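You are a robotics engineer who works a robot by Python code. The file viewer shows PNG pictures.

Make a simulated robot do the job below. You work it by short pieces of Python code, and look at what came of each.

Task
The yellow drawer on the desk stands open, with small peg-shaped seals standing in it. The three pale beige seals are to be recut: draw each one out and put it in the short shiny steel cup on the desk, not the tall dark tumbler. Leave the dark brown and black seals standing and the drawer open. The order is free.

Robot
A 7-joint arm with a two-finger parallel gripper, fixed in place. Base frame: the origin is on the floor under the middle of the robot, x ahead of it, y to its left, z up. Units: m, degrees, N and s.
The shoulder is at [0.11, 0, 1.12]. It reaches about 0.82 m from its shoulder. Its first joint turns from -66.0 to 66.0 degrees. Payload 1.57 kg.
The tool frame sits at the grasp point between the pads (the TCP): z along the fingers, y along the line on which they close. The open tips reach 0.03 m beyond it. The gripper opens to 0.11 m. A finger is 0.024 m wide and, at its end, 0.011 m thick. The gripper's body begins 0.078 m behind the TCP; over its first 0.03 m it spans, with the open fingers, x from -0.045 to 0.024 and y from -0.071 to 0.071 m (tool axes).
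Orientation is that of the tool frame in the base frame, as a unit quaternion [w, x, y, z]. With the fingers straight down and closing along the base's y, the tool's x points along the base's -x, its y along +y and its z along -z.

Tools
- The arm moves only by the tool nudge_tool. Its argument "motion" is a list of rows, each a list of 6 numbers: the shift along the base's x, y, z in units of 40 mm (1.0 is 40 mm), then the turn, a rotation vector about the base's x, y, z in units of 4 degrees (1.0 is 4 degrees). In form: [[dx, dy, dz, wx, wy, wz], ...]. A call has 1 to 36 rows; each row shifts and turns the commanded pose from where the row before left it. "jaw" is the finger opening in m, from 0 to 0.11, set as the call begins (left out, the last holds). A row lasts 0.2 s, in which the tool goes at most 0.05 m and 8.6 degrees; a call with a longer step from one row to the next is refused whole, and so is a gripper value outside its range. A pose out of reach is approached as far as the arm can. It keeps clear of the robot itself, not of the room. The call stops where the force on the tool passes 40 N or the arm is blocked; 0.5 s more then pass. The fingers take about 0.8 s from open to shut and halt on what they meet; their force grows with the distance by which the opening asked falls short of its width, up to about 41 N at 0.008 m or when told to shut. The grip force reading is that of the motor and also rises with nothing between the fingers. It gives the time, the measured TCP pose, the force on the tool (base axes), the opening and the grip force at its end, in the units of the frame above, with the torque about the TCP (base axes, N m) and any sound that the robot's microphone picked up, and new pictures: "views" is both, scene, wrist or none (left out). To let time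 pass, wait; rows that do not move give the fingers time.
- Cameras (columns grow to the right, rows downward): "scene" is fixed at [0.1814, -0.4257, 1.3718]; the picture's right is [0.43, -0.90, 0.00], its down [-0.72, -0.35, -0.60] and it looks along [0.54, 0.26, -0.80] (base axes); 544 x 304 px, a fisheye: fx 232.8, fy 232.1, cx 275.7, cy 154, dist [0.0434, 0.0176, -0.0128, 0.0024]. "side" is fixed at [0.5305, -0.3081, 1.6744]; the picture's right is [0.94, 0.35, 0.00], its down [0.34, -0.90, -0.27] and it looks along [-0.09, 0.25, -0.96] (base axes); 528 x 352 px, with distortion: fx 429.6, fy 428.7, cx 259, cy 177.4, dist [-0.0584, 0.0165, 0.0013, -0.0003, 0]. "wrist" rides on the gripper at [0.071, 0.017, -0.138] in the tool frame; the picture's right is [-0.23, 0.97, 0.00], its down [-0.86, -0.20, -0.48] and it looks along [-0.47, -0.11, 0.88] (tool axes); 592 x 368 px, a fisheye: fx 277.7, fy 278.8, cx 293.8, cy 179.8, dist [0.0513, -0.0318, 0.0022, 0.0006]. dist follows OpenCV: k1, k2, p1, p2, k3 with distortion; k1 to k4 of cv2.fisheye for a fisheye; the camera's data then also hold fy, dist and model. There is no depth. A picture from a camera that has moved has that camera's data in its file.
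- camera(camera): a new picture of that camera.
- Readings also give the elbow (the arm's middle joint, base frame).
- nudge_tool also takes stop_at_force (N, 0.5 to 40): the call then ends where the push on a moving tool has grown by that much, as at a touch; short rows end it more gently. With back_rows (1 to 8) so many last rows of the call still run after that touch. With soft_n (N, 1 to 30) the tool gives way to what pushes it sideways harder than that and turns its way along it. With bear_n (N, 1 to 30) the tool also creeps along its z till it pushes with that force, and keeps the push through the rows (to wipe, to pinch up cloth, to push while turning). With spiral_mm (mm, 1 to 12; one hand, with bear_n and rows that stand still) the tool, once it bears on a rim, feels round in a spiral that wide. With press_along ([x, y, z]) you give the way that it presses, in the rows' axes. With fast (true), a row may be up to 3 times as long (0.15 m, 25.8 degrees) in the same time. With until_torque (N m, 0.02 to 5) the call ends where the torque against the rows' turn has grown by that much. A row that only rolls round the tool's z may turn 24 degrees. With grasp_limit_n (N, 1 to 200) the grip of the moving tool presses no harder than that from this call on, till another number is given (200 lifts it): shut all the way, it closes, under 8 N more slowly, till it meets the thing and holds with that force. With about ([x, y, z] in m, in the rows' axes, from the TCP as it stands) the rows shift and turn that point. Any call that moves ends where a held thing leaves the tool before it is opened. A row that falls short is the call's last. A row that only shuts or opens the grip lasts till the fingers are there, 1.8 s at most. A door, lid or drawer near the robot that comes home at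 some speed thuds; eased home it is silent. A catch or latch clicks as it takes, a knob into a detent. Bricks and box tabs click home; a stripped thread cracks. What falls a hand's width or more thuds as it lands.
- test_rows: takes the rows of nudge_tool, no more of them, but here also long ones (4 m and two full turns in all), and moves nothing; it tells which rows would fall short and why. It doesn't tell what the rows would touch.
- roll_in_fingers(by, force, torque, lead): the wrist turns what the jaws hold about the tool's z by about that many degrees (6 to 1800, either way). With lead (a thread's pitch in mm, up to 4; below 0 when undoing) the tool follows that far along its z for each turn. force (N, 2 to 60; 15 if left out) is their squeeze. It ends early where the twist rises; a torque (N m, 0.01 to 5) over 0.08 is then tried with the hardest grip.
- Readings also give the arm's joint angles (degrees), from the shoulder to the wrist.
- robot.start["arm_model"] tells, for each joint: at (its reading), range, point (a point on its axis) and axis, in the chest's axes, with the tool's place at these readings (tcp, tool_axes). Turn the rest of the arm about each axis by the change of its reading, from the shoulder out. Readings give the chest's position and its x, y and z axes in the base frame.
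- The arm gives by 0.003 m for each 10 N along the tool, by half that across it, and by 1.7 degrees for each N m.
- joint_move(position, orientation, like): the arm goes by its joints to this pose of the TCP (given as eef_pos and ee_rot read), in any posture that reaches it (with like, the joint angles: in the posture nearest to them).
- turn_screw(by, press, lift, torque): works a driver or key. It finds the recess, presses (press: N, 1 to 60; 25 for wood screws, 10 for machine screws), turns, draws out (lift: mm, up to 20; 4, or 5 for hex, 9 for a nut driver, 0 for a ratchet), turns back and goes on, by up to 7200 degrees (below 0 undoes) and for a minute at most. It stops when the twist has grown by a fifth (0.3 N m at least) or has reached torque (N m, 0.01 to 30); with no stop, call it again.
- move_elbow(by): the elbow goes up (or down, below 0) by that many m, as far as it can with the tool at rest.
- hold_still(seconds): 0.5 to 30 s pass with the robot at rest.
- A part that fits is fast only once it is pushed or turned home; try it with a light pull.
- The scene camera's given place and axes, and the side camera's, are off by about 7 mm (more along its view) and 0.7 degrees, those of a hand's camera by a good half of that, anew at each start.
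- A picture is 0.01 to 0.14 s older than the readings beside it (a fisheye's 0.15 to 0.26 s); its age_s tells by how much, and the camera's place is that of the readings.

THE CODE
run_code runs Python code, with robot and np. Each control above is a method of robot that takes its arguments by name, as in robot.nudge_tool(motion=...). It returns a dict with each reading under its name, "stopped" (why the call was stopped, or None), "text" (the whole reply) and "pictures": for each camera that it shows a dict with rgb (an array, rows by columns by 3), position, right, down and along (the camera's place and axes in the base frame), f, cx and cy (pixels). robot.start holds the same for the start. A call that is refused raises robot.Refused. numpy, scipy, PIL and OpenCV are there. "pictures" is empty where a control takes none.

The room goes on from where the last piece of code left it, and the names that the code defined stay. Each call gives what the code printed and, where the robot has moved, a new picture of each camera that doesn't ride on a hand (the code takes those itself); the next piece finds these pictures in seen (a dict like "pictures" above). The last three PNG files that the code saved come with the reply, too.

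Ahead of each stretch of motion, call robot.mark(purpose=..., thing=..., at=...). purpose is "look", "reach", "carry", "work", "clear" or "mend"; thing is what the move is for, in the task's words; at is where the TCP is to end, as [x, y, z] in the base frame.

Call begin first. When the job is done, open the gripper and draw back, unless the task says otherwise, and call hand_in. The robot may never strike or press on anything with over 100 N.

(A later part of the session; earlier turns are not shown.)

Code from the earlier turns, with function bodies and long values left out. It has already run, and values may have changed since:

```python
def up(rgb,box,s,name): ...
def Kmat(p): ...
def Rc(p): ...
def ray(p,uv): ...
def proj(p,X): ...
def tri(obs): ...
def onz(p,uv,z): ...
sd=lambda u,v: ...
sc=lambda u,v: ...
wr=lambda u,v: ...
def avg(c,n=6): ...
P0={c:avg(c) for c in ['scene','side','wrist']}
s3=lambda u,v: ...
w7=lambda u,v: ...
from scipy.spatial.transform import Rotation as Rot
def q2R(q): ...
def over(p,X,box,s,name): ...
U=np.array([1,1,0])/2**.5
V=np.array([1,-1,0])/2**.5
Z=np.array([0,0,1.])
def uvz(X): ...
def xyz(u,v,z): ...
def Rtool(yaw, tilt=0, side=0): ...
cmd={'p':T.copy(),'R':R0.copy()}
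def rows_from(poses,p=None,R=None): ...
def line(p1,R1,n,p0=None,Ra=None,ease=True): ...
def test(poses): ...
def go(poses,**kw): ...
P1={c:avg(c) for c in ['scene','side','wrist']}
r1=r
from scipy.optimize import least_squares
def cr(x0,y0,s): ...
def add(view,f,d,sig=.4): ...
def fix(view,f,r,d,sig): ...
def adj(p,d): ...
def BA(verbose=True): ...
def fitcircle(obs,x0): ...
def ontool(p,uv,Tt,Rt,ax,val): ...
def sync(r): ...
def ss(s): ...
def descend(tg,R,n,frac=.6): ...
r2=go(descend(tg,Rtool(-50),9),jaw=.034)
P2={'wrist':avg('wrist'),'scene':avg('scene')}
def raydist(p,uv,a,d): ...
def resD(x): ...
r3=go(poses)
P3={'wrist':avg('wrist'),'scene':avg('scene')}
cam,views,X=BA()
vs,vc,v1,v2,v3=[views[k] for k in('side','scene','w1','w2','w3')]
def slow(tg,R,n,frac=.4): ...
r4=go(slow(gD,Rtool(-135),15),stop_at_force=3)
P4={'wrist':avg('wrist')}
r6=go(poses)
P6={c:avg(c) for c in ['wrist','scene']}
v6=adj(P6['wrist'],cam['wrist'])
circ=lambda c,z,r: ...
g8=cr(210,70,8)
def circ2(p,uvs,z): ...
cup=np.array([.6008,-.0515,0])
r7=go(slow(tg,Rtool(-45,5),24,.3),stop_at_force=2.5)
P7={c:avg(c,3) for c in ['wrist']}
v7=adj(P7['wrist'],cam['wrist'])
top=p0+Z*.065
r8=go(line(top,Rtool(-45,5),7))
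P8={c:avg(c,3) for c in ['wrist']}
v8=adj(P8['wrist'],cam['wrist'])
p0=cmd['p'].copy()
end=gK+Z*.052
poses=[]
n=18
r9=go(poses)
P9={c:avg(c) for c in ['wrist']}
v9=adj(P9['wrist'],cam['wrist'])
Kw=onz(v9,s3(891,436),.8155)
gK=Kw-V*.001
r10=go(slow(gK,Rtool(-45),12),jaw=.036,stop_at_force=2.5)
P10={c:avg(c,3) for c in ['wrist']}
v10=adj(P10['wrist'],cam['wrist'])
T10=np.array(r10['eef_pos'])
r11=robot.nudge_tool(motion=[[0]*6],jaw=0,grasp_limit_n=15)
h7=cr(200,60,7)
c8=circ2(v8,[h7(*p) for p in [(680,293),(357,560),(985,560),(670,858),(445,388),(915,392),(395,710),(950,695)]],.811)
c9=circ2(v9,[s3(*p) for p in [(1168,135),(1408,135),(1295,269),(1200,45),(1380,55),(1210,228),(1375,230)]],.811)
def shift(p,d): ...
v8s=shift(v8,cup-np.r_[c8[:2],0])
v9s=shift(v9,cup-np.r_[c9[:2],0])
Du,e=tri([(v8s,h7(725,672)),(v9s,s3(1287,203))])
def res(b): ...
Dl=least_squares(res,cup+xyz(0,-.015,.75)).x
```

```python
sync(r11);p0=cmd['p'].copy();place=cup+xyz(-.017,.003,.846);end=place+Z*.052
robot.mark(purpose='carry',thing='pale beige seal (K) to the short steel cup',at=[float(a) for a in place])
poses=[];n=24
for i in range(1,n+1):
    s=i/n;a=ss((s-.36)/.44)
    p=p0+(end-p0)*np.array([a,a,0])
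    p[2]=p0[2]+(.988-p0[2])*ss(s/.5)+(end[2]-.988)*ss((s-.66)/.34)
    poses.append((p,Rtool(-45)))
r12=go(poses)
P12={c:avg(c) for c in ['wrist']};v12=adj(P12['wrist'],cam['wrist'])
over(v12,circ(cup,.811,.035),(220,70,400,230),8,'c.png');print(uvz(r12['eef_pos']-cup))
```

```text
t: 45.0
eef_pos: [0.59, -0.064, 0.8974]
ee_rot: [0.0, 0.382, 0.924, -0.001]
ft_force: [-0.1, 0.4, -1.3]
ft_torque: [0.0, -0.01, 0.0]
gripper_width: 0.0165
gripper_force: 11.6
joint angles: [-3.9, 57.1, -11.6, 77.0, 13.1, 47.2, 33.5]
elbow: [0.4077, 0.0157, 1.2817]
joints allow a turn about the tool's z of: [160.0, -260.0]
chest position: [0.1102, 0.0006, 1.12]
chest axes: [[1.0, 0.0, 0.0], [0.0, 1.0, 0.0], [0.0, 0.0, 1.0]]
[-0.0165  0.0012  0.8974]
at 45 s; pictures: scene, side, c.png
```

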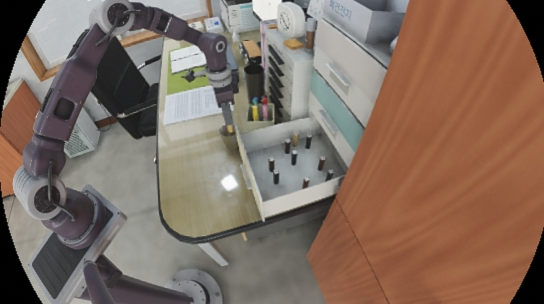

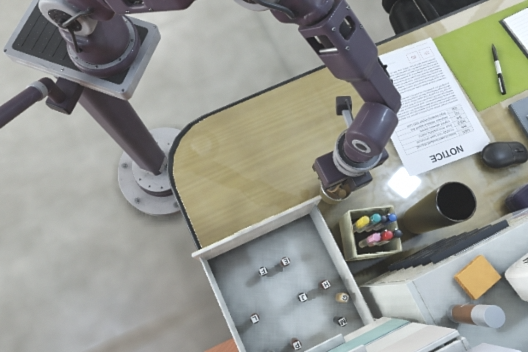

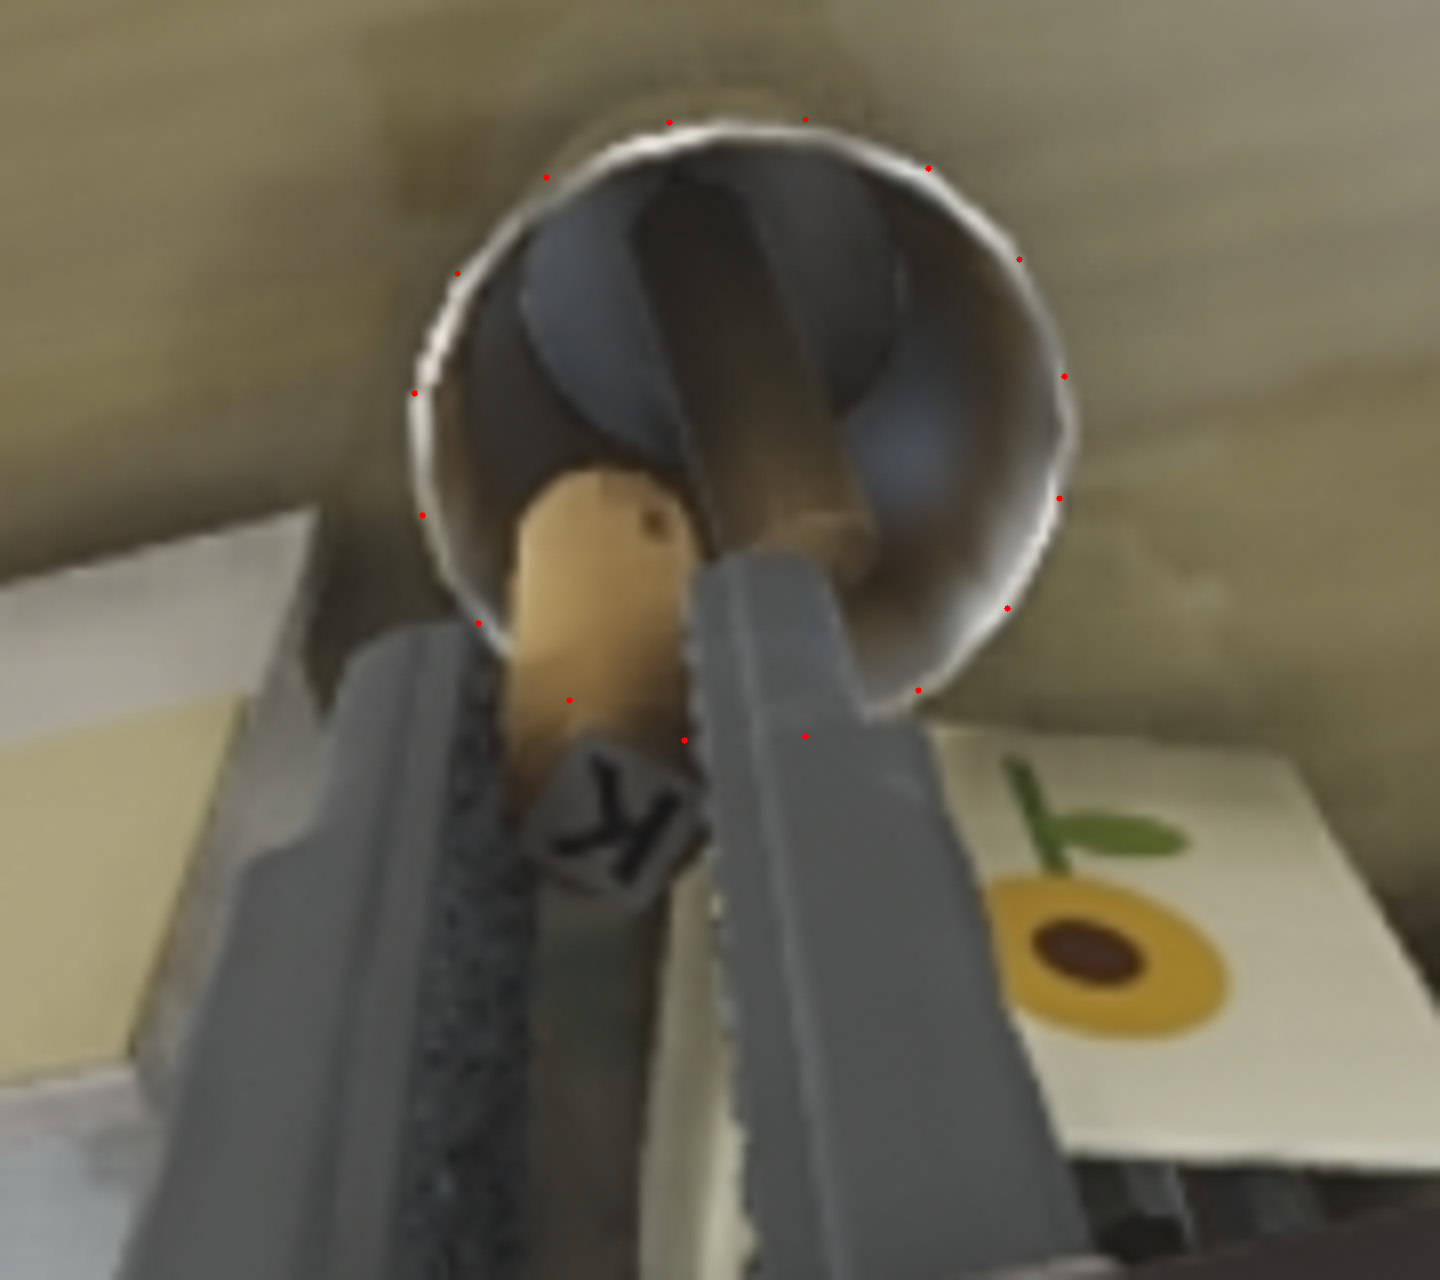

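```python
sync(r12);place=cup+xyz(-.0168,.003,.8445)
robot.mark(purpose='carry',thing='pale beige seal (K) into the short steel cup',at=[float(a) for a in place])
r13=go(slow(place,Rtool(-45),11,.4),stop_at_force=2.5)
print(uvz(r13['eef_pos']-cup))
if r13['eef_pos'][2]<.85:
    robot.mark(purpose='clear',thing='pale beige seal (K) in the steel cup',at=[float(a) for a in place])
    r14=robot.nudge_tool(motion=[[0]*6],jaw=.028);print(r14['text'])
P14={c:avg(c,4) for c in ['wrist']};v14=adj(P14['wrist'],cam['wrist'])
over(v14,circ(cup,.811,.035),(220,80,400,240),8,'c.png')
```

```text
t: 48.1
eef_pos: [0.5905, -0.0663, 0.8459]
ee_rot: [0.0, 0.382, 0.924, -0.001]
ft_force: [0.3, 0.0, -0.3]
ft_torque: [-0.02, 0.0, -0.01]
gripper_width: 0.0165
gripper_force: 11.9
joint angles: [-3.1, 63.4, -10.5, 76.2, 14.0, 41.6, 32.8]
elbow: [0.4233, 0.0127, 1.2467]
joints allow a turn about the tool's z of: [160.0, -260.0]
chest position: [0.1102, 0.0006, 1.12]
chest axes: [[1.0, 0.0, 0.0], [0.0, 1.0, 0.0], [0.0, 0.0, 1.0]]
stopped in row 11: the force on the tool changed by as much as was asked; the commanded pose now lies on the row's line, as far along as the tool got
[-0.0177  0.0032  0.8459]
t: 48.7
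eef_pos: [0.5905, -0.0663, 0.846]
ee_rot: [0.0, 0.382, 0.924, -0.001]
ft_force: [0.5, -0.2, -0.1]
mean force: [0.37, -0.09, -0.13]
ft_torque: [0.01, 0.0, 0.01]
gripper_width: 0.0274
gripper_force: 0.1
joint angles: [-3.1, 63.4, -10.5, 76.2, 14.0, 41.6, 32.8]
elbow: [0.4233, 0.0127, 1.2467]
joints allow a turn about the tool's z of: [160.0, -260.0]
chest position: [0.1102, 0.0006, 1.12]
chest axes: [[1.0, 0.0, 0.0], [0.0, 1.0, 0.0], [0.0, 0.0, 1.0]]
at 50 s; pictures: scene, side, c.png
```

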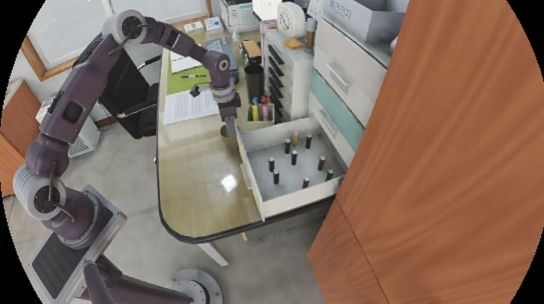

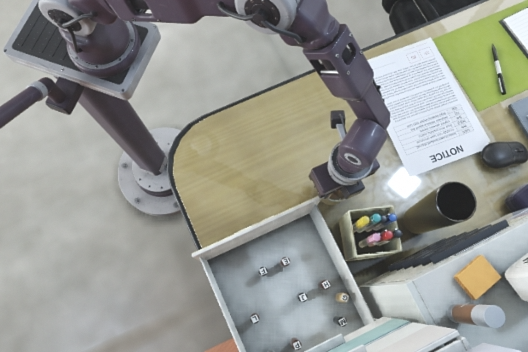

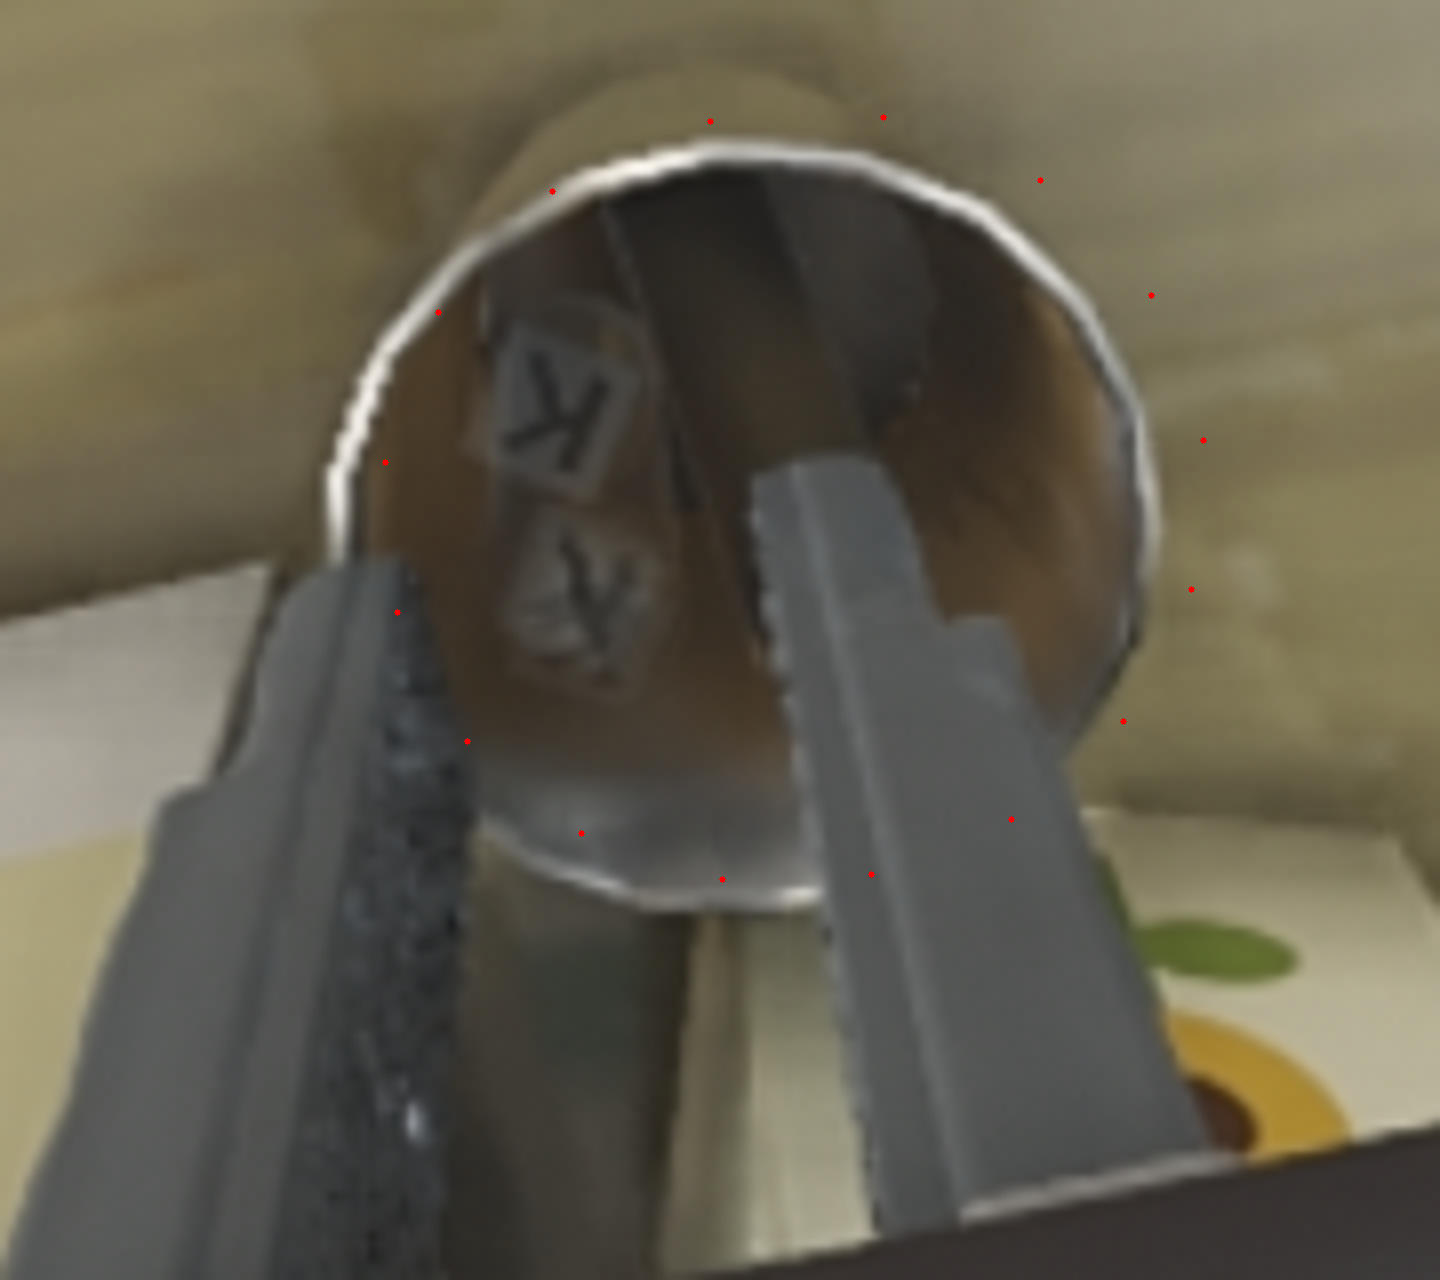

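```python
for n_,v_,uv in [(6,v6,g8(297,412)),(7,v7,cr(100,20,4)(528,627)),(8,v8,h7(293,580)),(9,v9,s3(1038,205)),(10,v10,s3(1071,215)),(12,v12,cr(220,70,8)(316,508)),(14,v14,cr(220,80,8)(272,562))]:
    print(n_,uvz(onz(v_,uv,.75)))
AM=robot.start['arm_model'];CH=np.array([.11,0,1.12])
def fk(q):
    M=np.eye(4);pts=[]
    for i in range(7):
        a=np.array(AM['axis'][i]);p=np.array(AM['point'][i]);R=Rot.from_rotvec(a/np.linalg.norm(a)*np.radians(q[i]-AM['at'][i])).as_matrix()
        pts.append(CH+(M@np.r_[p,1])[:3]);E=np.eye(4);E[:3,:3]=R;E[:3,3]=p-R@p;M=M@E
    return CH+(M@np.r_[AM['tcp'],1])[:3],M[:3,:3]@np.array(AM['tool_axes']).T,pts
for n_,r_,p_ in [(1,r1,P1),(2,r2,P2),(3,r3,P3),(4,r4,P4),(6,r6,P6),(7,r7,P7),(8,r8,P8),(9,r9,P9),(10,r10,P10),(12,r12,P12),(14,r14,P14)]:
    t_,R_,_=fk(r_['joint angles']);print(n_,uvz(t_-r_['eef_pos']),q2R(r_['ee_rot']).T@(p_['wrist']['position']-r_['eef_pos']))
P14={c:avg(c,5) for c in ['wrist','side','scene']};v14=adj(P14['wrist'],cam['wrist'])
over(v14,circ(cup,.811,.035)+[X['cR'],X['cL']],(0,0,592,368),3,'c.png')
a=np.hstack([P0['side']['rgb'][150:230,300:380],P14['side']['rgb'][150:230,300:380]]);up(a,(0,0,160,80),9,'a.png')
up(P14['scene']['rgb'],(130,10,290,150),8,'b.png')
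```

```text
6 [0.3285 0.4757 0.75  ]
7 [0.3294 0.4745 0.75  ]
8 [0.3274 0.4753 0.75  ]
9 [0.3283 0.4776 0.75  ]
10 [0.327  0.4776 0.75  ]
12 [0.3297 0.4763 0.75  ]
14 [0.3289 0.4767 0.75  ]
1 [0.0011 0.0004 0.001 ] [ 0.0716  0.0172 -0.1407]
2 [-0.0006  0.0014  0.001 ] [ 0.0703  0.015  -0.1398]
3 [-0.0007 -0.0014  0.0002] [ 0.0705  0.0153 -0.1393]
4 [0.0005 0.0004 0.0001] [ 0.071   0.0164 -0.1389]
6 [ 0.0005 -0.0019 -0.0004] [ 0.0726  0.0165 -0.1387]
7 [-0.0008  0.0007  0.0008] [ 0.0711  0.0152 -0.1389]
8 [ 0.0005 -0.      0.0002] [ 0.072  0.015 -0.139]
9 [-0.0002  0.0003 -0.0002] [ 0.0711  0.0178 -0.1389]
10 [ 0.0003 -0.0009  0.0003] [ 0.0719  0.0161 -0.1392]
12 [0.0003 0.0012 0.0001] [ 0.0703  0.0175 -0.1382]
14 [ 0.0008  0.0007 -0.0005] [ 0.0708  0.017  -0.1375]
at 50 s; pictures: c.png, a.png, b.png
```

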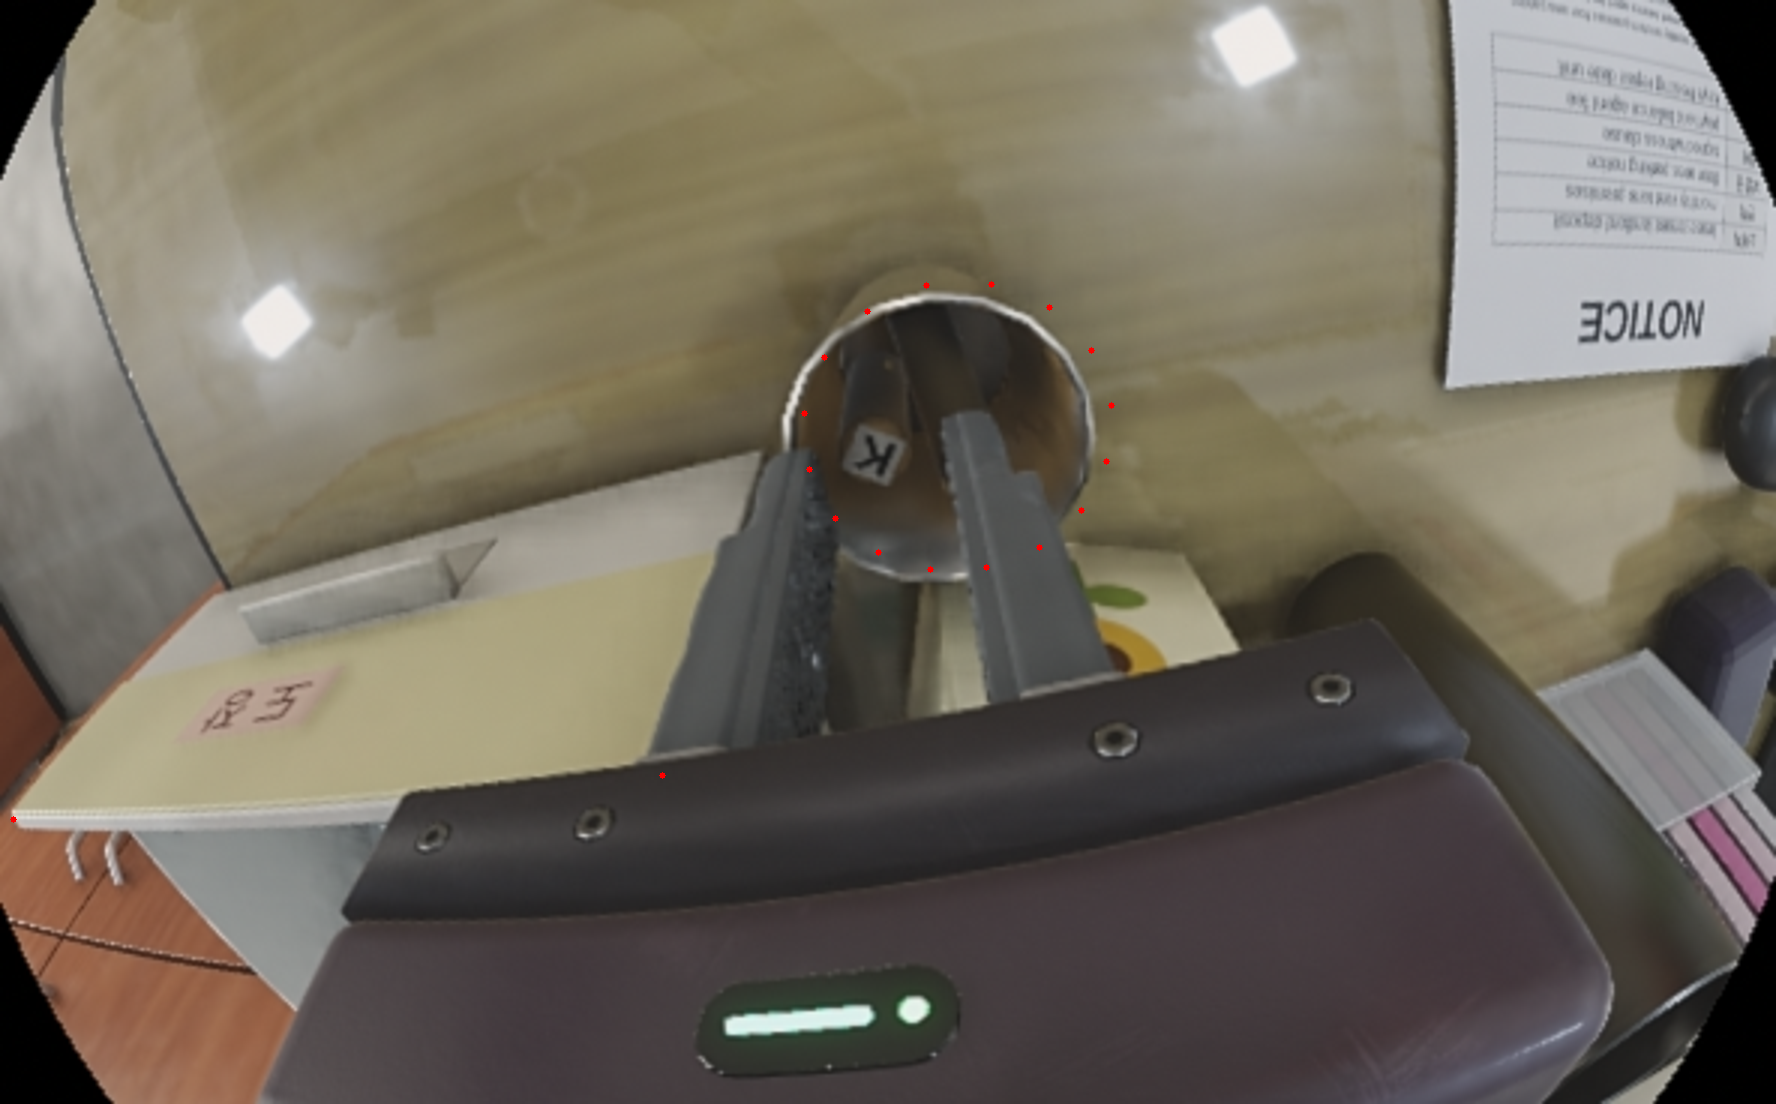

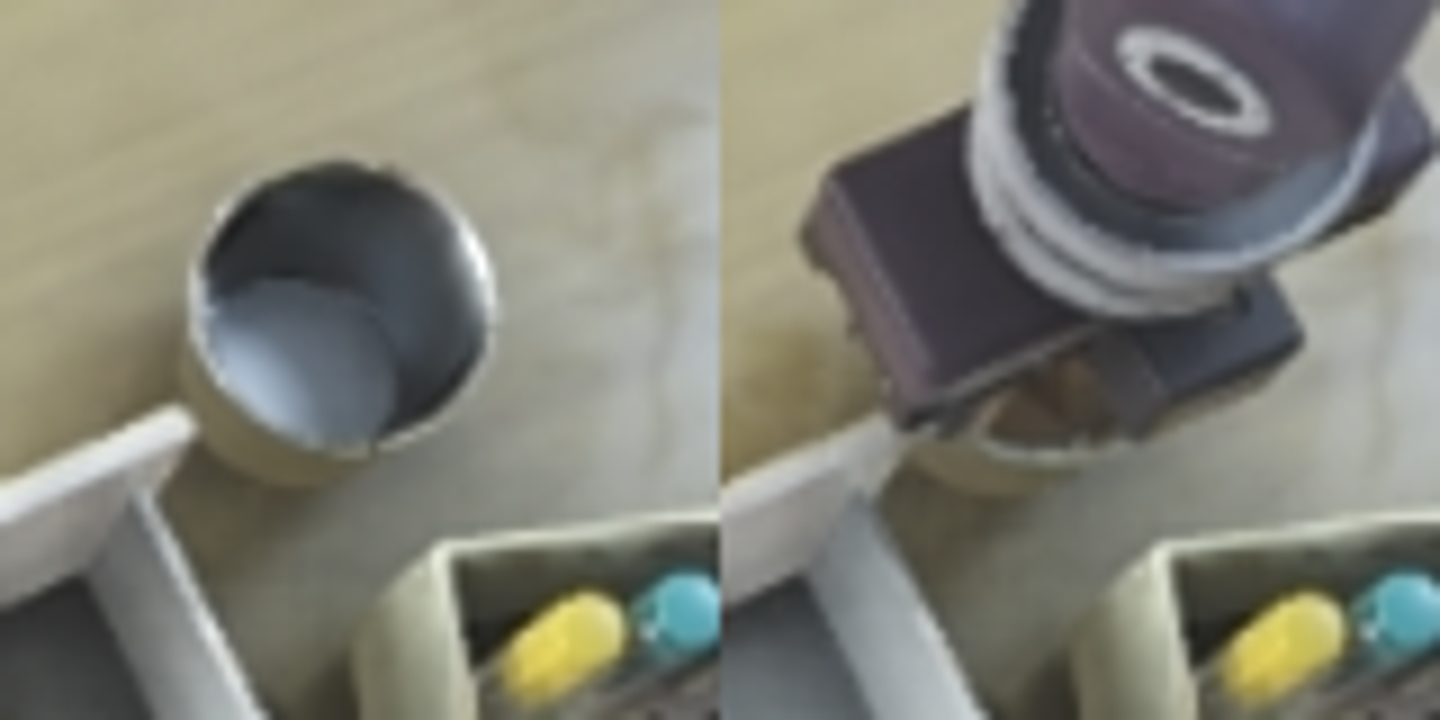

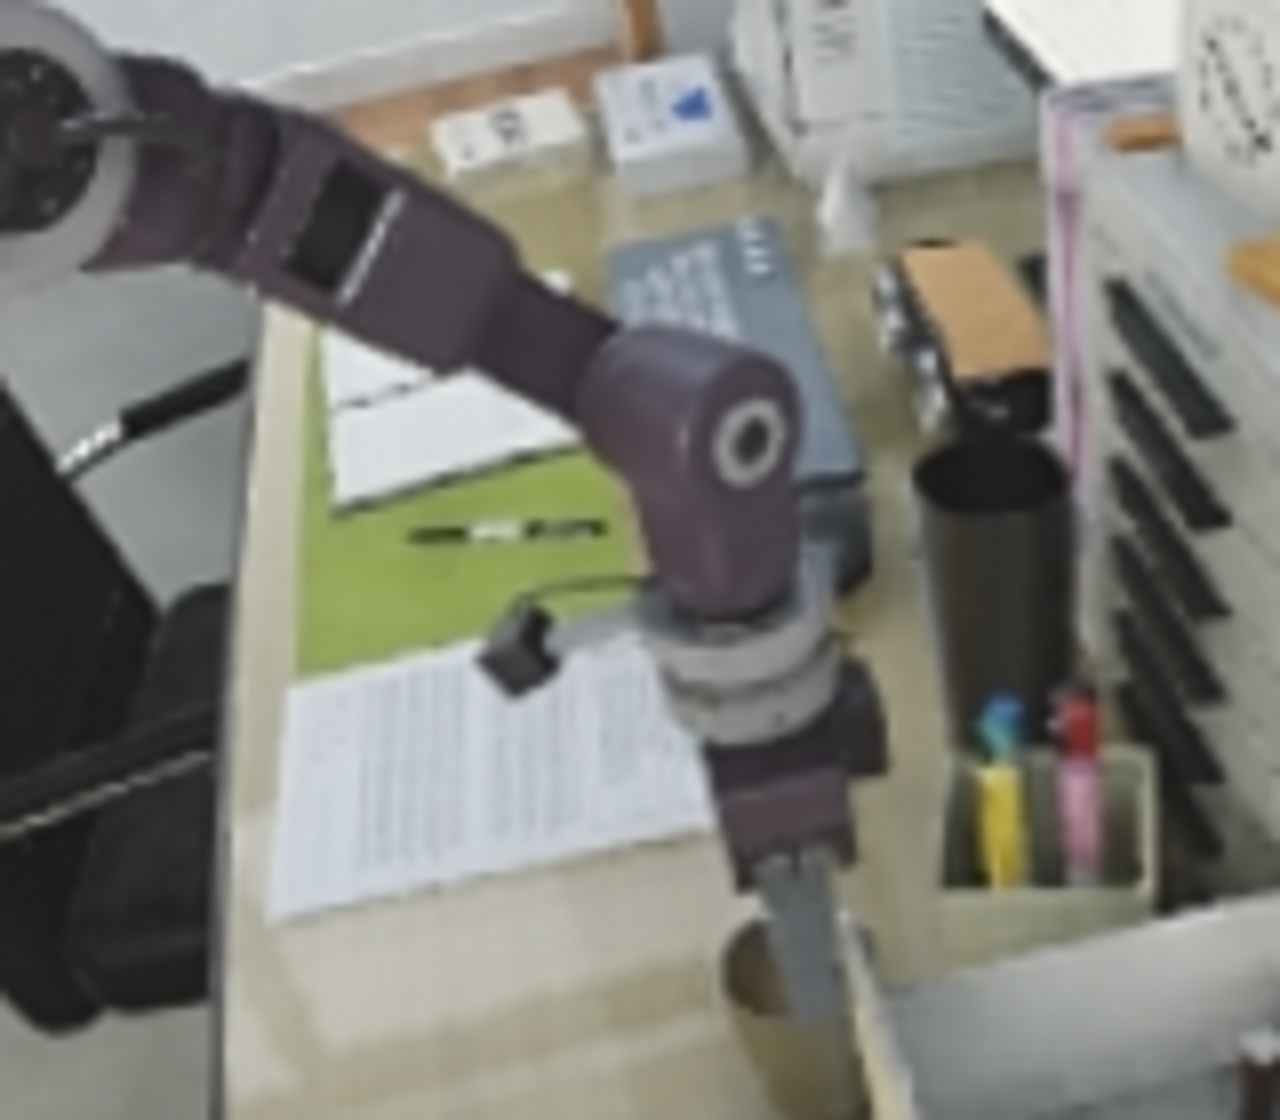

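```python
print('cab2 top corner',uvz(tri([(vs,s3(1225,850)),(vc,s3(880,183))])[0]),'bottom',uvz(onz(v1,s3(1385,395),.74)),uvz(onz(vs,s3(1085,858),.74)))
print('handle',uvz(onz(v3,s3(1620,190),.952)),uvz(onz(v3,s3(1700,192),.952)),'face',uvz(onz(v3,s3(1466,300),.89)))
boxes={'wall':([.316,.48,.74],[.323,.79,.846]),'cab':([.06,.720,.885],[.333,1.,1.175]),'h1':([.153,.702,.935],[.242,.73,.954]),'h2':([.153,.702,1.08],[.242,.73,1.10]),'cab2':([.335,.652,.74],[.6,1.,1.06]),'cab2h':([.38,.635,.74],[.6,1.,1.06]),'pens':([.365,.53,.74],[.45,.62,.895]),'holder':([.343,.52,.74],[.45,.63,.846]),'front':([.066,.476,.74],[.329,.486,.885])}
def grid(lo,hi,st):
    ax=[np.linspace(a,b,max(2,int(np.ceil(abs(b-a)/st))+1)) for a,b in zip(lo,hi)]
    G_=np.stack(np.meshgrid(*ax,indexing='ij'),-1);m=np.ones(G_.shape[:3],bool);m[1:-1,1:-1,1:-1]=False;return G_[m]
def cyl(r,z0,z1): return np.array([[r*np.cos(t),r*np.sin(t),z] for t in np.linspace(0,2*np.pi,24,endpoint=False) for z in np.linspace(z0,z1,8)])
def fingers(w):
    f=np.vstack([grid([-.012,w/2,-.006],[.012,w/2+.011,.03],.003),grid([-.012,w/2,-.078],[.012,w/2+.0155,-.006],.004)]);return np.vstack([f,f*[1,-1,1]])
BODY=np.vstack([grid([-.024,-.054,-.125],[.024,.054,-.078],.008),grid([-.045,-.015,-.13],[-.024,.015,-.078],.008),cyl(.037,-.18,-.125),cyl(.04,-.27,-.18),grid([.055,0,-.17],[.095,.035,-.13],.02)])
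def clear(Q):
    Q=uvz(Q);o={}
    for k,(lo,hi) in boxes.items():
        d=np.maximum(np.array(lo)-Q,Q-np.array(hi));o[k]=(np.linalg.norm(np.maximum(d,0),axis=1)+np.minimum(d.max(1),0)).min()
    for k in 'HMJ':
        c=uvz(X[k]);d=np.stack([np.linalg.norm(Q[:,:2]-c[:2],axis=1)-.009,Q[:,2]-.8155],1);o[k]=(np.linalg.norm(np.maximum(d,0),axis=1)+np.minimum(d.max(1),0)).min()
    return o
FG=fingers(.028)
for yaw in (0,10,15,20,25,30,35,45):
  for t in (5,10,15,20,25):
    R=Rtool(yaw,t)
    # seal's axis, 9 mm under its top, sits at tool (x=-0.002, z=0.021)
    p=X['G']-Z*.009-R@np.array([-.002,0,.021])
    cf=clear(p+FG@R.T);cb=clear(p+BODY@R.T);reach=np.linalg.norm(p-R[:,2]*.237-CH)
    print(yaw,t,'reach %.3f'%reach,{k:round(cf[k]*1000,1).item() for k in('wall','H','M')},{k:round(v*1000).__int__() for k,v in cb.items() if v<.03})
```

```text
cab2 top corner [0.3447 0.6659 1.0547] bottom [0.3839 0.6955 0.74  ] [0.3493 0.6681 0.74  ]
handle [0.1522 0.6997 0.952 ] [0.1517 0.7178 0.952 ] face [0.1196 0.7196 0.89  ]
0 5 reach 0.608 {'wall': -3.4, 'H': 17.6, 'M': 9.8} {'cab': 5, 'h1': 7, 'h2': 23, 'cab2': 5}
0 10 reach 0.589 {'wall': -3.4, 'H': 16.5, 'M': 9.8} {'cab': 12, 'h1': 7, 'cab2': 13}
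0 15 reach 0.570 {'wall': -3.2, 'H': 15.1, 'M': 9.8} {'cab': 18, 'h1': 7, 'cab2': 20}
0 20 reach 0.552 {'wall': -3.4, 'H': 13.6, 'M': 9.8} {'cab': 24, 'h1': 13, 'cab2': 26}
0 25 reach 0.535 {'wall': -3.5, 'H': 11.7, 'M': 9.8} {'h1': 21}
10 5 reach 0.610 {'wall': -0.8, 'H': 14.9, 'M': 10.8} {'cab': 1, 'h1': 4, 'h2': 19, 'cab2': 5}
10 10 reach 0.593 {'wall': -1.3, 'H': 13.8, 'M': 10.8} {'cab': 6, 'h1': 5, 'h2': 25, 'cab2': 12}
10 15 reach 0.576 {'wall': -1.8, 'H': 12.5, 'M': 10.8} {'cab': 11, 'h1': 4, 'cab2': 20}
10 20 reach 0.561 {'wall': -2.2, 'H': 10.9, 'M': 10.8} {'cab': 16, 'h1': 4, 'cab2': 27}
10 25 reach 0.546 {'wall': -2.5, 'H': 9.2, 'M': 10.8} {'cab': 21, 'h1': 11}
15 5 reach 0.612 {'wall': 0.6, 'H': 13.2, 'M': 10.8} {'cab': -1, 'h1': 3, 'h2': 16, 'cab2': 4}
15 10 reach 0.595 {'wall': -0.0, 'H': 12.1, 'M': 10.8} {'cab': 4, 'h1': 2, 'h2': 21, 'cab2': 12}
15 15 reach 0.580 {'wall': -0.5, 'H': 10.8, 'M': 10.8} {'cab': 8, 'h1': 2, 'cab2': 20}
15 20 reach 0.566 {'wall': -0.9, 'H': 9.3, 'M': 10.8} {'cab': 13, 'h1': 2, 'cab2': 28}
15 25 reach 0.553 {'wall': -1.3, 'H': 7.6, 'M': 10.8} {'cab': 17, 'h1': 6}
20 5 reach 0.613 {'wall': 2.1, 'H': 11.1, 'M': 10.5} {'cab': -2, 'h1': 1, 'h2': 14, 'cab2': 4}
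20 10 reach 0.598 {'wall': 1.5, 'H': 10.1, 'M': 10.5} {'cab': 2, 'h1': 0, 'h2': 17, 'cab2': 12}
20 15 reach 0.585 {'wall': 0.9, 'H': 8.8, 'M': 10.5} {'cab': 6, 'h1': 0, 'h2': 27, 'cab2': 21}
20 20 reach 0.572 {'wall': 0.5, 'H': 7.4, 'M': 10.5} {'cab': 10, 'h1': 0, 'cab2': 29}
20 25 reach 0.560 {'wall': 0.1, 'H': 5.9, 'M': 10.5} {'cab': 13, 'h1': 1}
25 5 reach 0.615 {'wall': 3.7, 'H': 9.1, 'M': 9.8} {'cab': -2, 'h1': -3, 'h2': 12, 'cab2': 4}
25 10 reach 0.602 {'wall': 3.1, 'H': 8.1, 'M': 9.8} {'cab': 1, 'h1': -2, 'h2': 12, 'cab2': 13}
25 15 reach 0.589 {'wall': 2.6, 'H': 6.8, 'M': 9.8} {'cab': 4, 'h1': -2, 'h2': 21, 'cab2': 21}
25 20 reach 0.578 {'wall': 2.1, 'H': 5.6, 'M': 9.8} {'cab': 7, 'h1': -2, 'h2': 30}
25 25 reach 0.568 {'wall': 1.7, 'H': 4.0, 'M': 9.8} {'cab': 10, 'h1': -3}
30 5 reach 0.616 {'wall': 5.5, 'H': 7.3, 'M': 8.8} {'cab': -3, 'h1': 0, 'h2': 9, 'cab2': 4}
30 10 reach 0.605 {'wall': 4.9, 'H': 6.3, 'M': 8.8} {'cab': 0, 'h1': -4, 'h2': 8, 'cab2': 13}
30 15 reach 0.594 {'wall': 4.3, 'H': 5.2, 'M': 8.8} {'cab': 2, 'h1': -5, 'h2': 14, 'cab2': 22}
30 20 reach 0.585 {'wall': 3.8, 'H': 4.1, 'M': 8.8} {'cab': 4, 'h1': -5, 'h2': 21}
30 25 reach 0.577 {'wall': 3.5, 'H': 2.7, 'M': 8.8} {'cab': 6, 'h1': -5, 'h2': 28}
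35 5 reach 0.618 {'wall': 7.4, 'H': 6.0, 'M': 7.6} {'cab': -3, 'h1': 4, 'h2': 9, 'cab2': 5}
35 10 reach 0.608 {'wall': 6.8, 'H': 5.1, 'M': 7.5} {'cab': -1, 'h1': -8, 'h2': 4, 'cab2': 14}
35 15 reach 0.600 {'wall': 6.2, 'H': 4.3, 'M': 7.5} {'cab': 0, 'h1': -8, 'h2': 8, 'cab2': 23}
35 20 reach 0.592 {'wall': 5.7, 'H': 3.2, 'M': 7.5} {'cab': 2, 'h1': -8, 'h2': 13}
35 25 reach 0.586 {'wall': 5.4, 'H': 2.2, 'M': 7.5} {'cab': 4, 'h1': -6, 'h2': 18}
45 5 reach 0.622 {'wall': 11.6, 'H': 5.0, 'M': 6.9} {'cab': -1, 'h1': 13, 'h2': 4, 'cab2': 7}
45 10 reach 0.616 {'wall': 11.0, 'H': 4.5, 'M': 6.3} {'cab': -1, 'h1': 1, 'h2': -4, 'cab2': 16}
45 15 reach 0.611 {'wall': 10.4, 'H': 4.2, 'M': 5.8} {'cab': -1, 'h1': -6, 'h2': -5, 'cab2': 25}
45 20 reach 0.607 {'wall': 9.9, 'H': 3.7, 'M': 5.1} {'cab': -1, 'h1': -5, 'h2': -3}
45 25 reach 0.604 {'wall': 9.5, 'H': 3.6, 'M': 4.6} {'cab': -1, 'h1': -5, 'h2': 2}
at 50 s; pictures: none, as the robot has not moved
```

```python
from scipy.optimize import differential_evolution
boxes['cab2']=([.340,.660,.74],[.6,1.,1.06]);boxes['h1']=([.150,.700,.935],[.242,.73,.954]);boxes['h2']=([.150,.700,1.08],[.242,.73,1.10])
def dG(Q):
    d=np.stack([np.linalg.norm(Q[:,:2]-X['G'][:2],axis=1)-.0088,Q[:,2]-.8155],1);return (np.linalg.norm(np.maximum(d,0),axis=1)+np.minimum(d.max(1),0)).min()
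def poseG(x):
    yaw,t,sd_,xo,yo,dep,w,au,av=x;R=Rtool(yaw,t,sd_)
    p=X['G']-R@np.array([xo,yo,.03-dep]);a=xyz(au,av,1);return p,R,a
def evalG(x,full=False):
    p,R,a=poseG(x);F=fingers(x[6])@R.T+p;Bd=BODY@R.T+p
    F=np.vstack([F+a*h for h in(0,.008,.016,.03)]);Bd=np.vstack([Bd+a*h for h in(0,.03,.06)])
    cf=clear(F);cb=clear(Bd);g=dG(F)
    ax=(X['G']-np.outer(np.linspace(0.0005,.04,80),Z)-p)@R
    ln=(np.clip((.0095-np.abs(ax[:,0]))/.001,0,1)*np.clip((.029-ax[:,2])/.001,0,1)).sum()*.0005
    reach=np.linalg.norm(p-R[:,2]*.237-CH)
    sc_=min(cf['wall']/.004,g/.004,cf['H']/.009,cf['M']/.009,cf['J']/.009,cf['cab']/.01,min(cb.values())/.012)
    if full: return dict(score=sc_,wall=cf['wall'],G=g,H=cf['H'],M=cf['M'],body={k:round(v,4).item() for k,v in cb.items() if v<.03},len=ln,reach=reach)
    return -sc_+max(0,.014-ln)*300+max(0,reach-.57)*100
for smax in (4,8,12):
    o=differential_evolution(evalG,[(-10,50),(0,35),(-smax,smax),(-.009,.006),(-.003,.003),(.012,.025),(.024,.034),(-.5,0),(-.5,0)],seed=1,maxiter=45,popsize=8,tol=1e-4,polish=False)
    print(smax,o.x,evalG(o.x,True))
```

```text
4 [10.3923 12.9025 -3.9144 -0.0087  0.      0.0157  0.0272 -0.0577 -0.1961] {'score': np.float64(0.8771457969967859), 'wall': np.float64(0.0035112314181497406), 'G': np.float64(0.0036877474235425135), 'H': np.float64(0.007894312172971072), 'M': np.float64(0.010229432598811377), 'body': {'cab': 0.0171, 'h1': 0.0111, 'cab2': 0.0221}, 'len': np.float64(0.014241251412035099), 'reach': np.float64(0.5691615025662069)}
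8 [12.6766  9.8955 -7.9423 -0.0078 -0.0006  0.0171  0.0288 -0.0607 -0.1889] {'score': np.float64(0.9148825407291914), 'wall': np.float64(0.0037826434864385305), 'G': np.float64(0.003770681985143288), 'H': np.float64(0.008233942866562722), 'M': np.float64(0.008997058312701927), 'body': {'cab': 0.0188, 'h1': 0.0181, 'cab2': 0.0145}, 'len': np.float64(0.015684876096168067), 'reach': np.float64(0.5698803788912856)}
12 [ 16.3016   8.7517 -10.0154  -0.0064  -0.0015   0.0171   0.0284  -0.0888
  -0.1296] {'score': np.float64(0.9140368663914378), 'wall': np.float64(0.003656147465565751), 'G': np.float64(0.0037223404174964066), 'H': np.float64(0.008282775545282567), 'M': np.float64(0.009372693511973276), 'body': {'cab': 0.02, 'h1': 0.0196, 'cab2': 0.0133}, 'len': np.float64(0.015733545485272542), 'reach': np.float64(0.5684889589866297)}
at 50 s; pictures: none, as the robot has not moved
```

```python
for x in ([14,11,-7,-.0075,-.001,.0165,.028,-.06,-.15],[16,11,-7,-.007,-.001,.0165,.028,-.06,-.15],[17,10,-8.5,-.007,-.0012,.0165,.028,-.05,-.14]):
    print(x,evalG(x,True))
xG=[16,10.5,-8,-.007,-.0012,.0165,.028,-.05,-.14];print(evalG(xG,True))
gG,RG,aG=poseG(xG);print(gG,uvz(gG))
cmd['R']=Rtool(-45);sync(r14);p0=cmd['p'].copy();preG=gG+aG*.075-U*.004-V*.003
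from scipy.interpolate import PchipInterpolator
def via(pts,ts,n):
    f=PchipInterpolator([-.001]+list(ts)+[1.001],np.array([pts[0]]+list(pts)+[pts[-1]]));return [xyz(*f(i/n)) for i in range(1,n+1)]
a0=uvz(p0);a1=uvz(preG);n=26
ps_=via([a0,[a0[0],a0[1],.925],[.335,.495,.962],[.292,.585,.958],[a1[0]-.001,a1[1]-.015,.93],a1],[0,.2,.38,.62,.84,1],n)
rv=Rot.from_matrix(RG@cmd['R'].T).as_rotvec()
posesG=[(p,Rot.from_rotvec(rv*ss(((i+1)/n-.12)/.68)).as_matrix()@cmd['R']) for i,p in enumerate(ps_)]
for p,R in posesG:
    c=clear(p+np.vstack([FG,BODY])@R.T);k=min(c,key=c.get);print(uvz(p),k,round(c[k],3),round(np.linalg.norm(p-R[:,2]*.237-CH),3))
print(test(posesG+[(gG+aG*.03,RG),(gG,RG)]))
```

```text
[14, 11, -7, -0.0075, -0.001, 0.0165, 0.028, -0.06, -0.15] {'score': np.float64(0.8789167179680133), 'wall': np.float64(0.0035556588132605316), 'G': np.float64(0.004072352318922437), 'H': np.float64(0.007910250461712119), 'M': np.float64(0.009951779198509215), 'body': {'cab': 0.0182, 'h1': 0.0159, 'cab2': 0.0169}, 'len': np.float64(0.015141768180018271), 'reach': np.float64(0.5688412043626258)}
[16, 11, -7, -0.007, -0.001, 0.0165, 0.028, -0.06, -0.15] {'score': np.float64(0.8491511756518442), 'wall': np.float64(0.003712284371689356), 'G': np.float64(0.004044870600817487), 'H': np.float64(0.007642360580866597), 'M': np.float64(0.009852977818575288), 'body': {'cab': 0.0172, 'h1': 0.015, 'cab2': 0.0173}, 'len': np.float64(0.015141768180018318), 'reach': np.float64(0.5696369970753351)}
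[17, 10, -8.5, -0.007, -0.0012, 0.0165, 0.028, -0.05, -0.14] {'score': np.float64(0.8075270647629783), 'wall': np.float64(0.004393936958061451), 'G': np.float64(0.003774522835963889), 'H': np.float64(0.007267743582866804), 'M': np.float64(0.00961713172027238), 'body': {'cab': 0.0185, 'h1': 0.0174, 'cab2': 0.0162}, 'len': np.float64(0.01514664502611408), 'reach': np.float64(0.5684922190047967)}
{'score': np.float64(0.8520074204542563), 'wall': np.float64(0.0038941657112068206), 'G': np.float64(0.003926465182221707), 'H': np.float64(0.007668066784088306), 'M': np.float64(0.009815840482803545), 'body': {'cab': 0.0185, 'h1': 0.017, 'cab2': 0.0164}, 'len': np.float64(0.015151289439491043), 'reach': np.float64(0.5682496068523512)}
[ 0.6696 -0.2639  0.8272] [0.2868 0.6601 0.8272]
[0.3707 0.4644 0.852 ] front 0.012 0.486
[0.3707 0.4644 0.8672] front 0.012 0.485
[0.3707 0.4644 0.887 ] front 0.015 0.485
[0.3707 0.4644 0.907 ] front 0.017 0.485
[0.3707 0.4644 0.9227] front 0.019 0.485
[0.3687 0.4658 0.9336] front 0.024 0.485
[0.362  0.4708 0.9443] front 0.031 0.483
[0.3525 0.4782 0.9536] front 0.038 0.482
[0.3425 0.487  0.96  ] front 0.045 0.481
[0.3341 0.4961 0.962 ] front 0.047 0.48
[0.3265 0.5076 0.9618] pens 0.043 0.481
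[0.3185 0.5223 0.9615] pens 0.042 0.485
[0.3106 0.5388 0.9609] pens 0.045 0.491
[0.3034 0.5555 0.9601] pens 0.049 0.497
[0.2972 0.571  0.9592] pens 0.053 0.504
[0.2924 0.5837 0.9581] pens 0.056 0.51
[0.2889 0.5939 0.9561] cab2 0.052 0.514
[0.2855 0.6035 0.9523] cab2 0.048 0.518
[0.2824 0.6124 0.9471] cab2 0.044 0.523
[0.2801 0.6202 0.9412] cab2 0.042 0.528
[0.2785 0.627  0.935 ] cab2 0.04 0.533
[0.2781 0.6324 0.929 ] cab2 0.038 0.537
[0.2783 0.6374 0.9213] cab2 0.035 0.542
[0.2786 0.642  0.9124] cab2 0.032 0.546
[0.2789 0.6453 0.9052] cab2 0.031 0.549
[0.2791 0.6466 0.9022] wall 0.028 0.55
every row is in reach
at 50 s; pictures: scene, side
```

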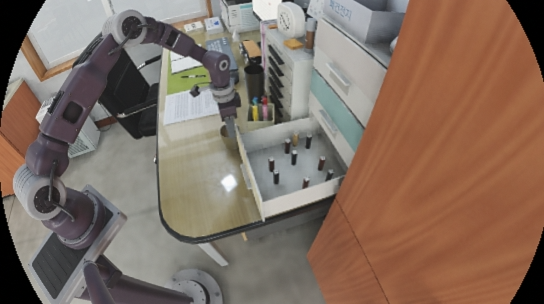

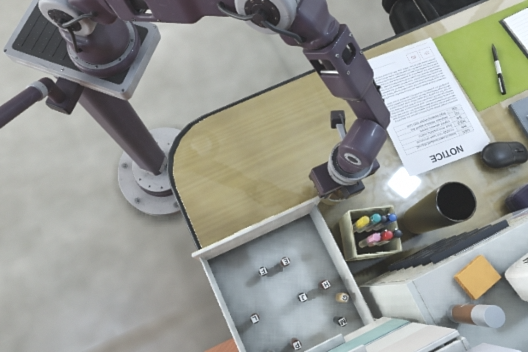

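```python
robot.mark(purpose='reach',thing='pale beige seal (G)',at=[float(a) for a in gG])
r15=go(posesG)
def wview(r,n=5):
    # wrist view tied to the TCP reading, so that offsets seen in it are offsets of the hand
    p=avg('wrist',n);Tt=np.array(r['eef_pos']);Rt=q2R(r['ee_rot']);p['position']=Tt+Rt@np.array([.0712,.0163,-.1393])
    return adj(p,cam['wrist']),Tt,Rt
v15,T15,R15=wview(r15)
wallpts=[xyz(.319,v,.845) for v in np.arange(.55,.73,.03)]
over(v15,[X[k] for k in 'GHJMEFP']+[X['bG'],X['bH'],X['h2']]+wallpts,(0,0,592,368),3,'c.png')
over(v15,[],(200,60,400,240),7,'a.png')
up(avg('scene')['rgb'],(220,40,380,200),8,'b.png');print(uvz(T15),uvz(preG))
```

```text
t: 55.3
eef_pos: [0.6549, -0.261, 0.9025]
ee_rot: [0.098, -0.143, 0.983, -0.055]
ft_force: [0.3, 0.2, 0.2]
ft_torque: [-0.02, 0.01, 0.04]
gripper_width: 0.0274
gripper_force: 0.0
joint angles: [24.1, 67.1, 7.7, 52.2, -9.2, 48.3, -33.1]
elbow: [0.4011, -0.128, 1.227]
joints allow a turn about the tool's z of: [230.0, -170.0]
chest position: [0.1102, 0.0006, 1.12]
chest axes: [[1.0, 0.0, 0.0], [0.0, 1.0, 0.0], [0.0, 0.0, 1.0]]
[0.2785 0.6476 0.9025] [0.2791 0.6466 0.9022]
at 55 s; pictures: scene, side, c.png, a.png, b.png
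```

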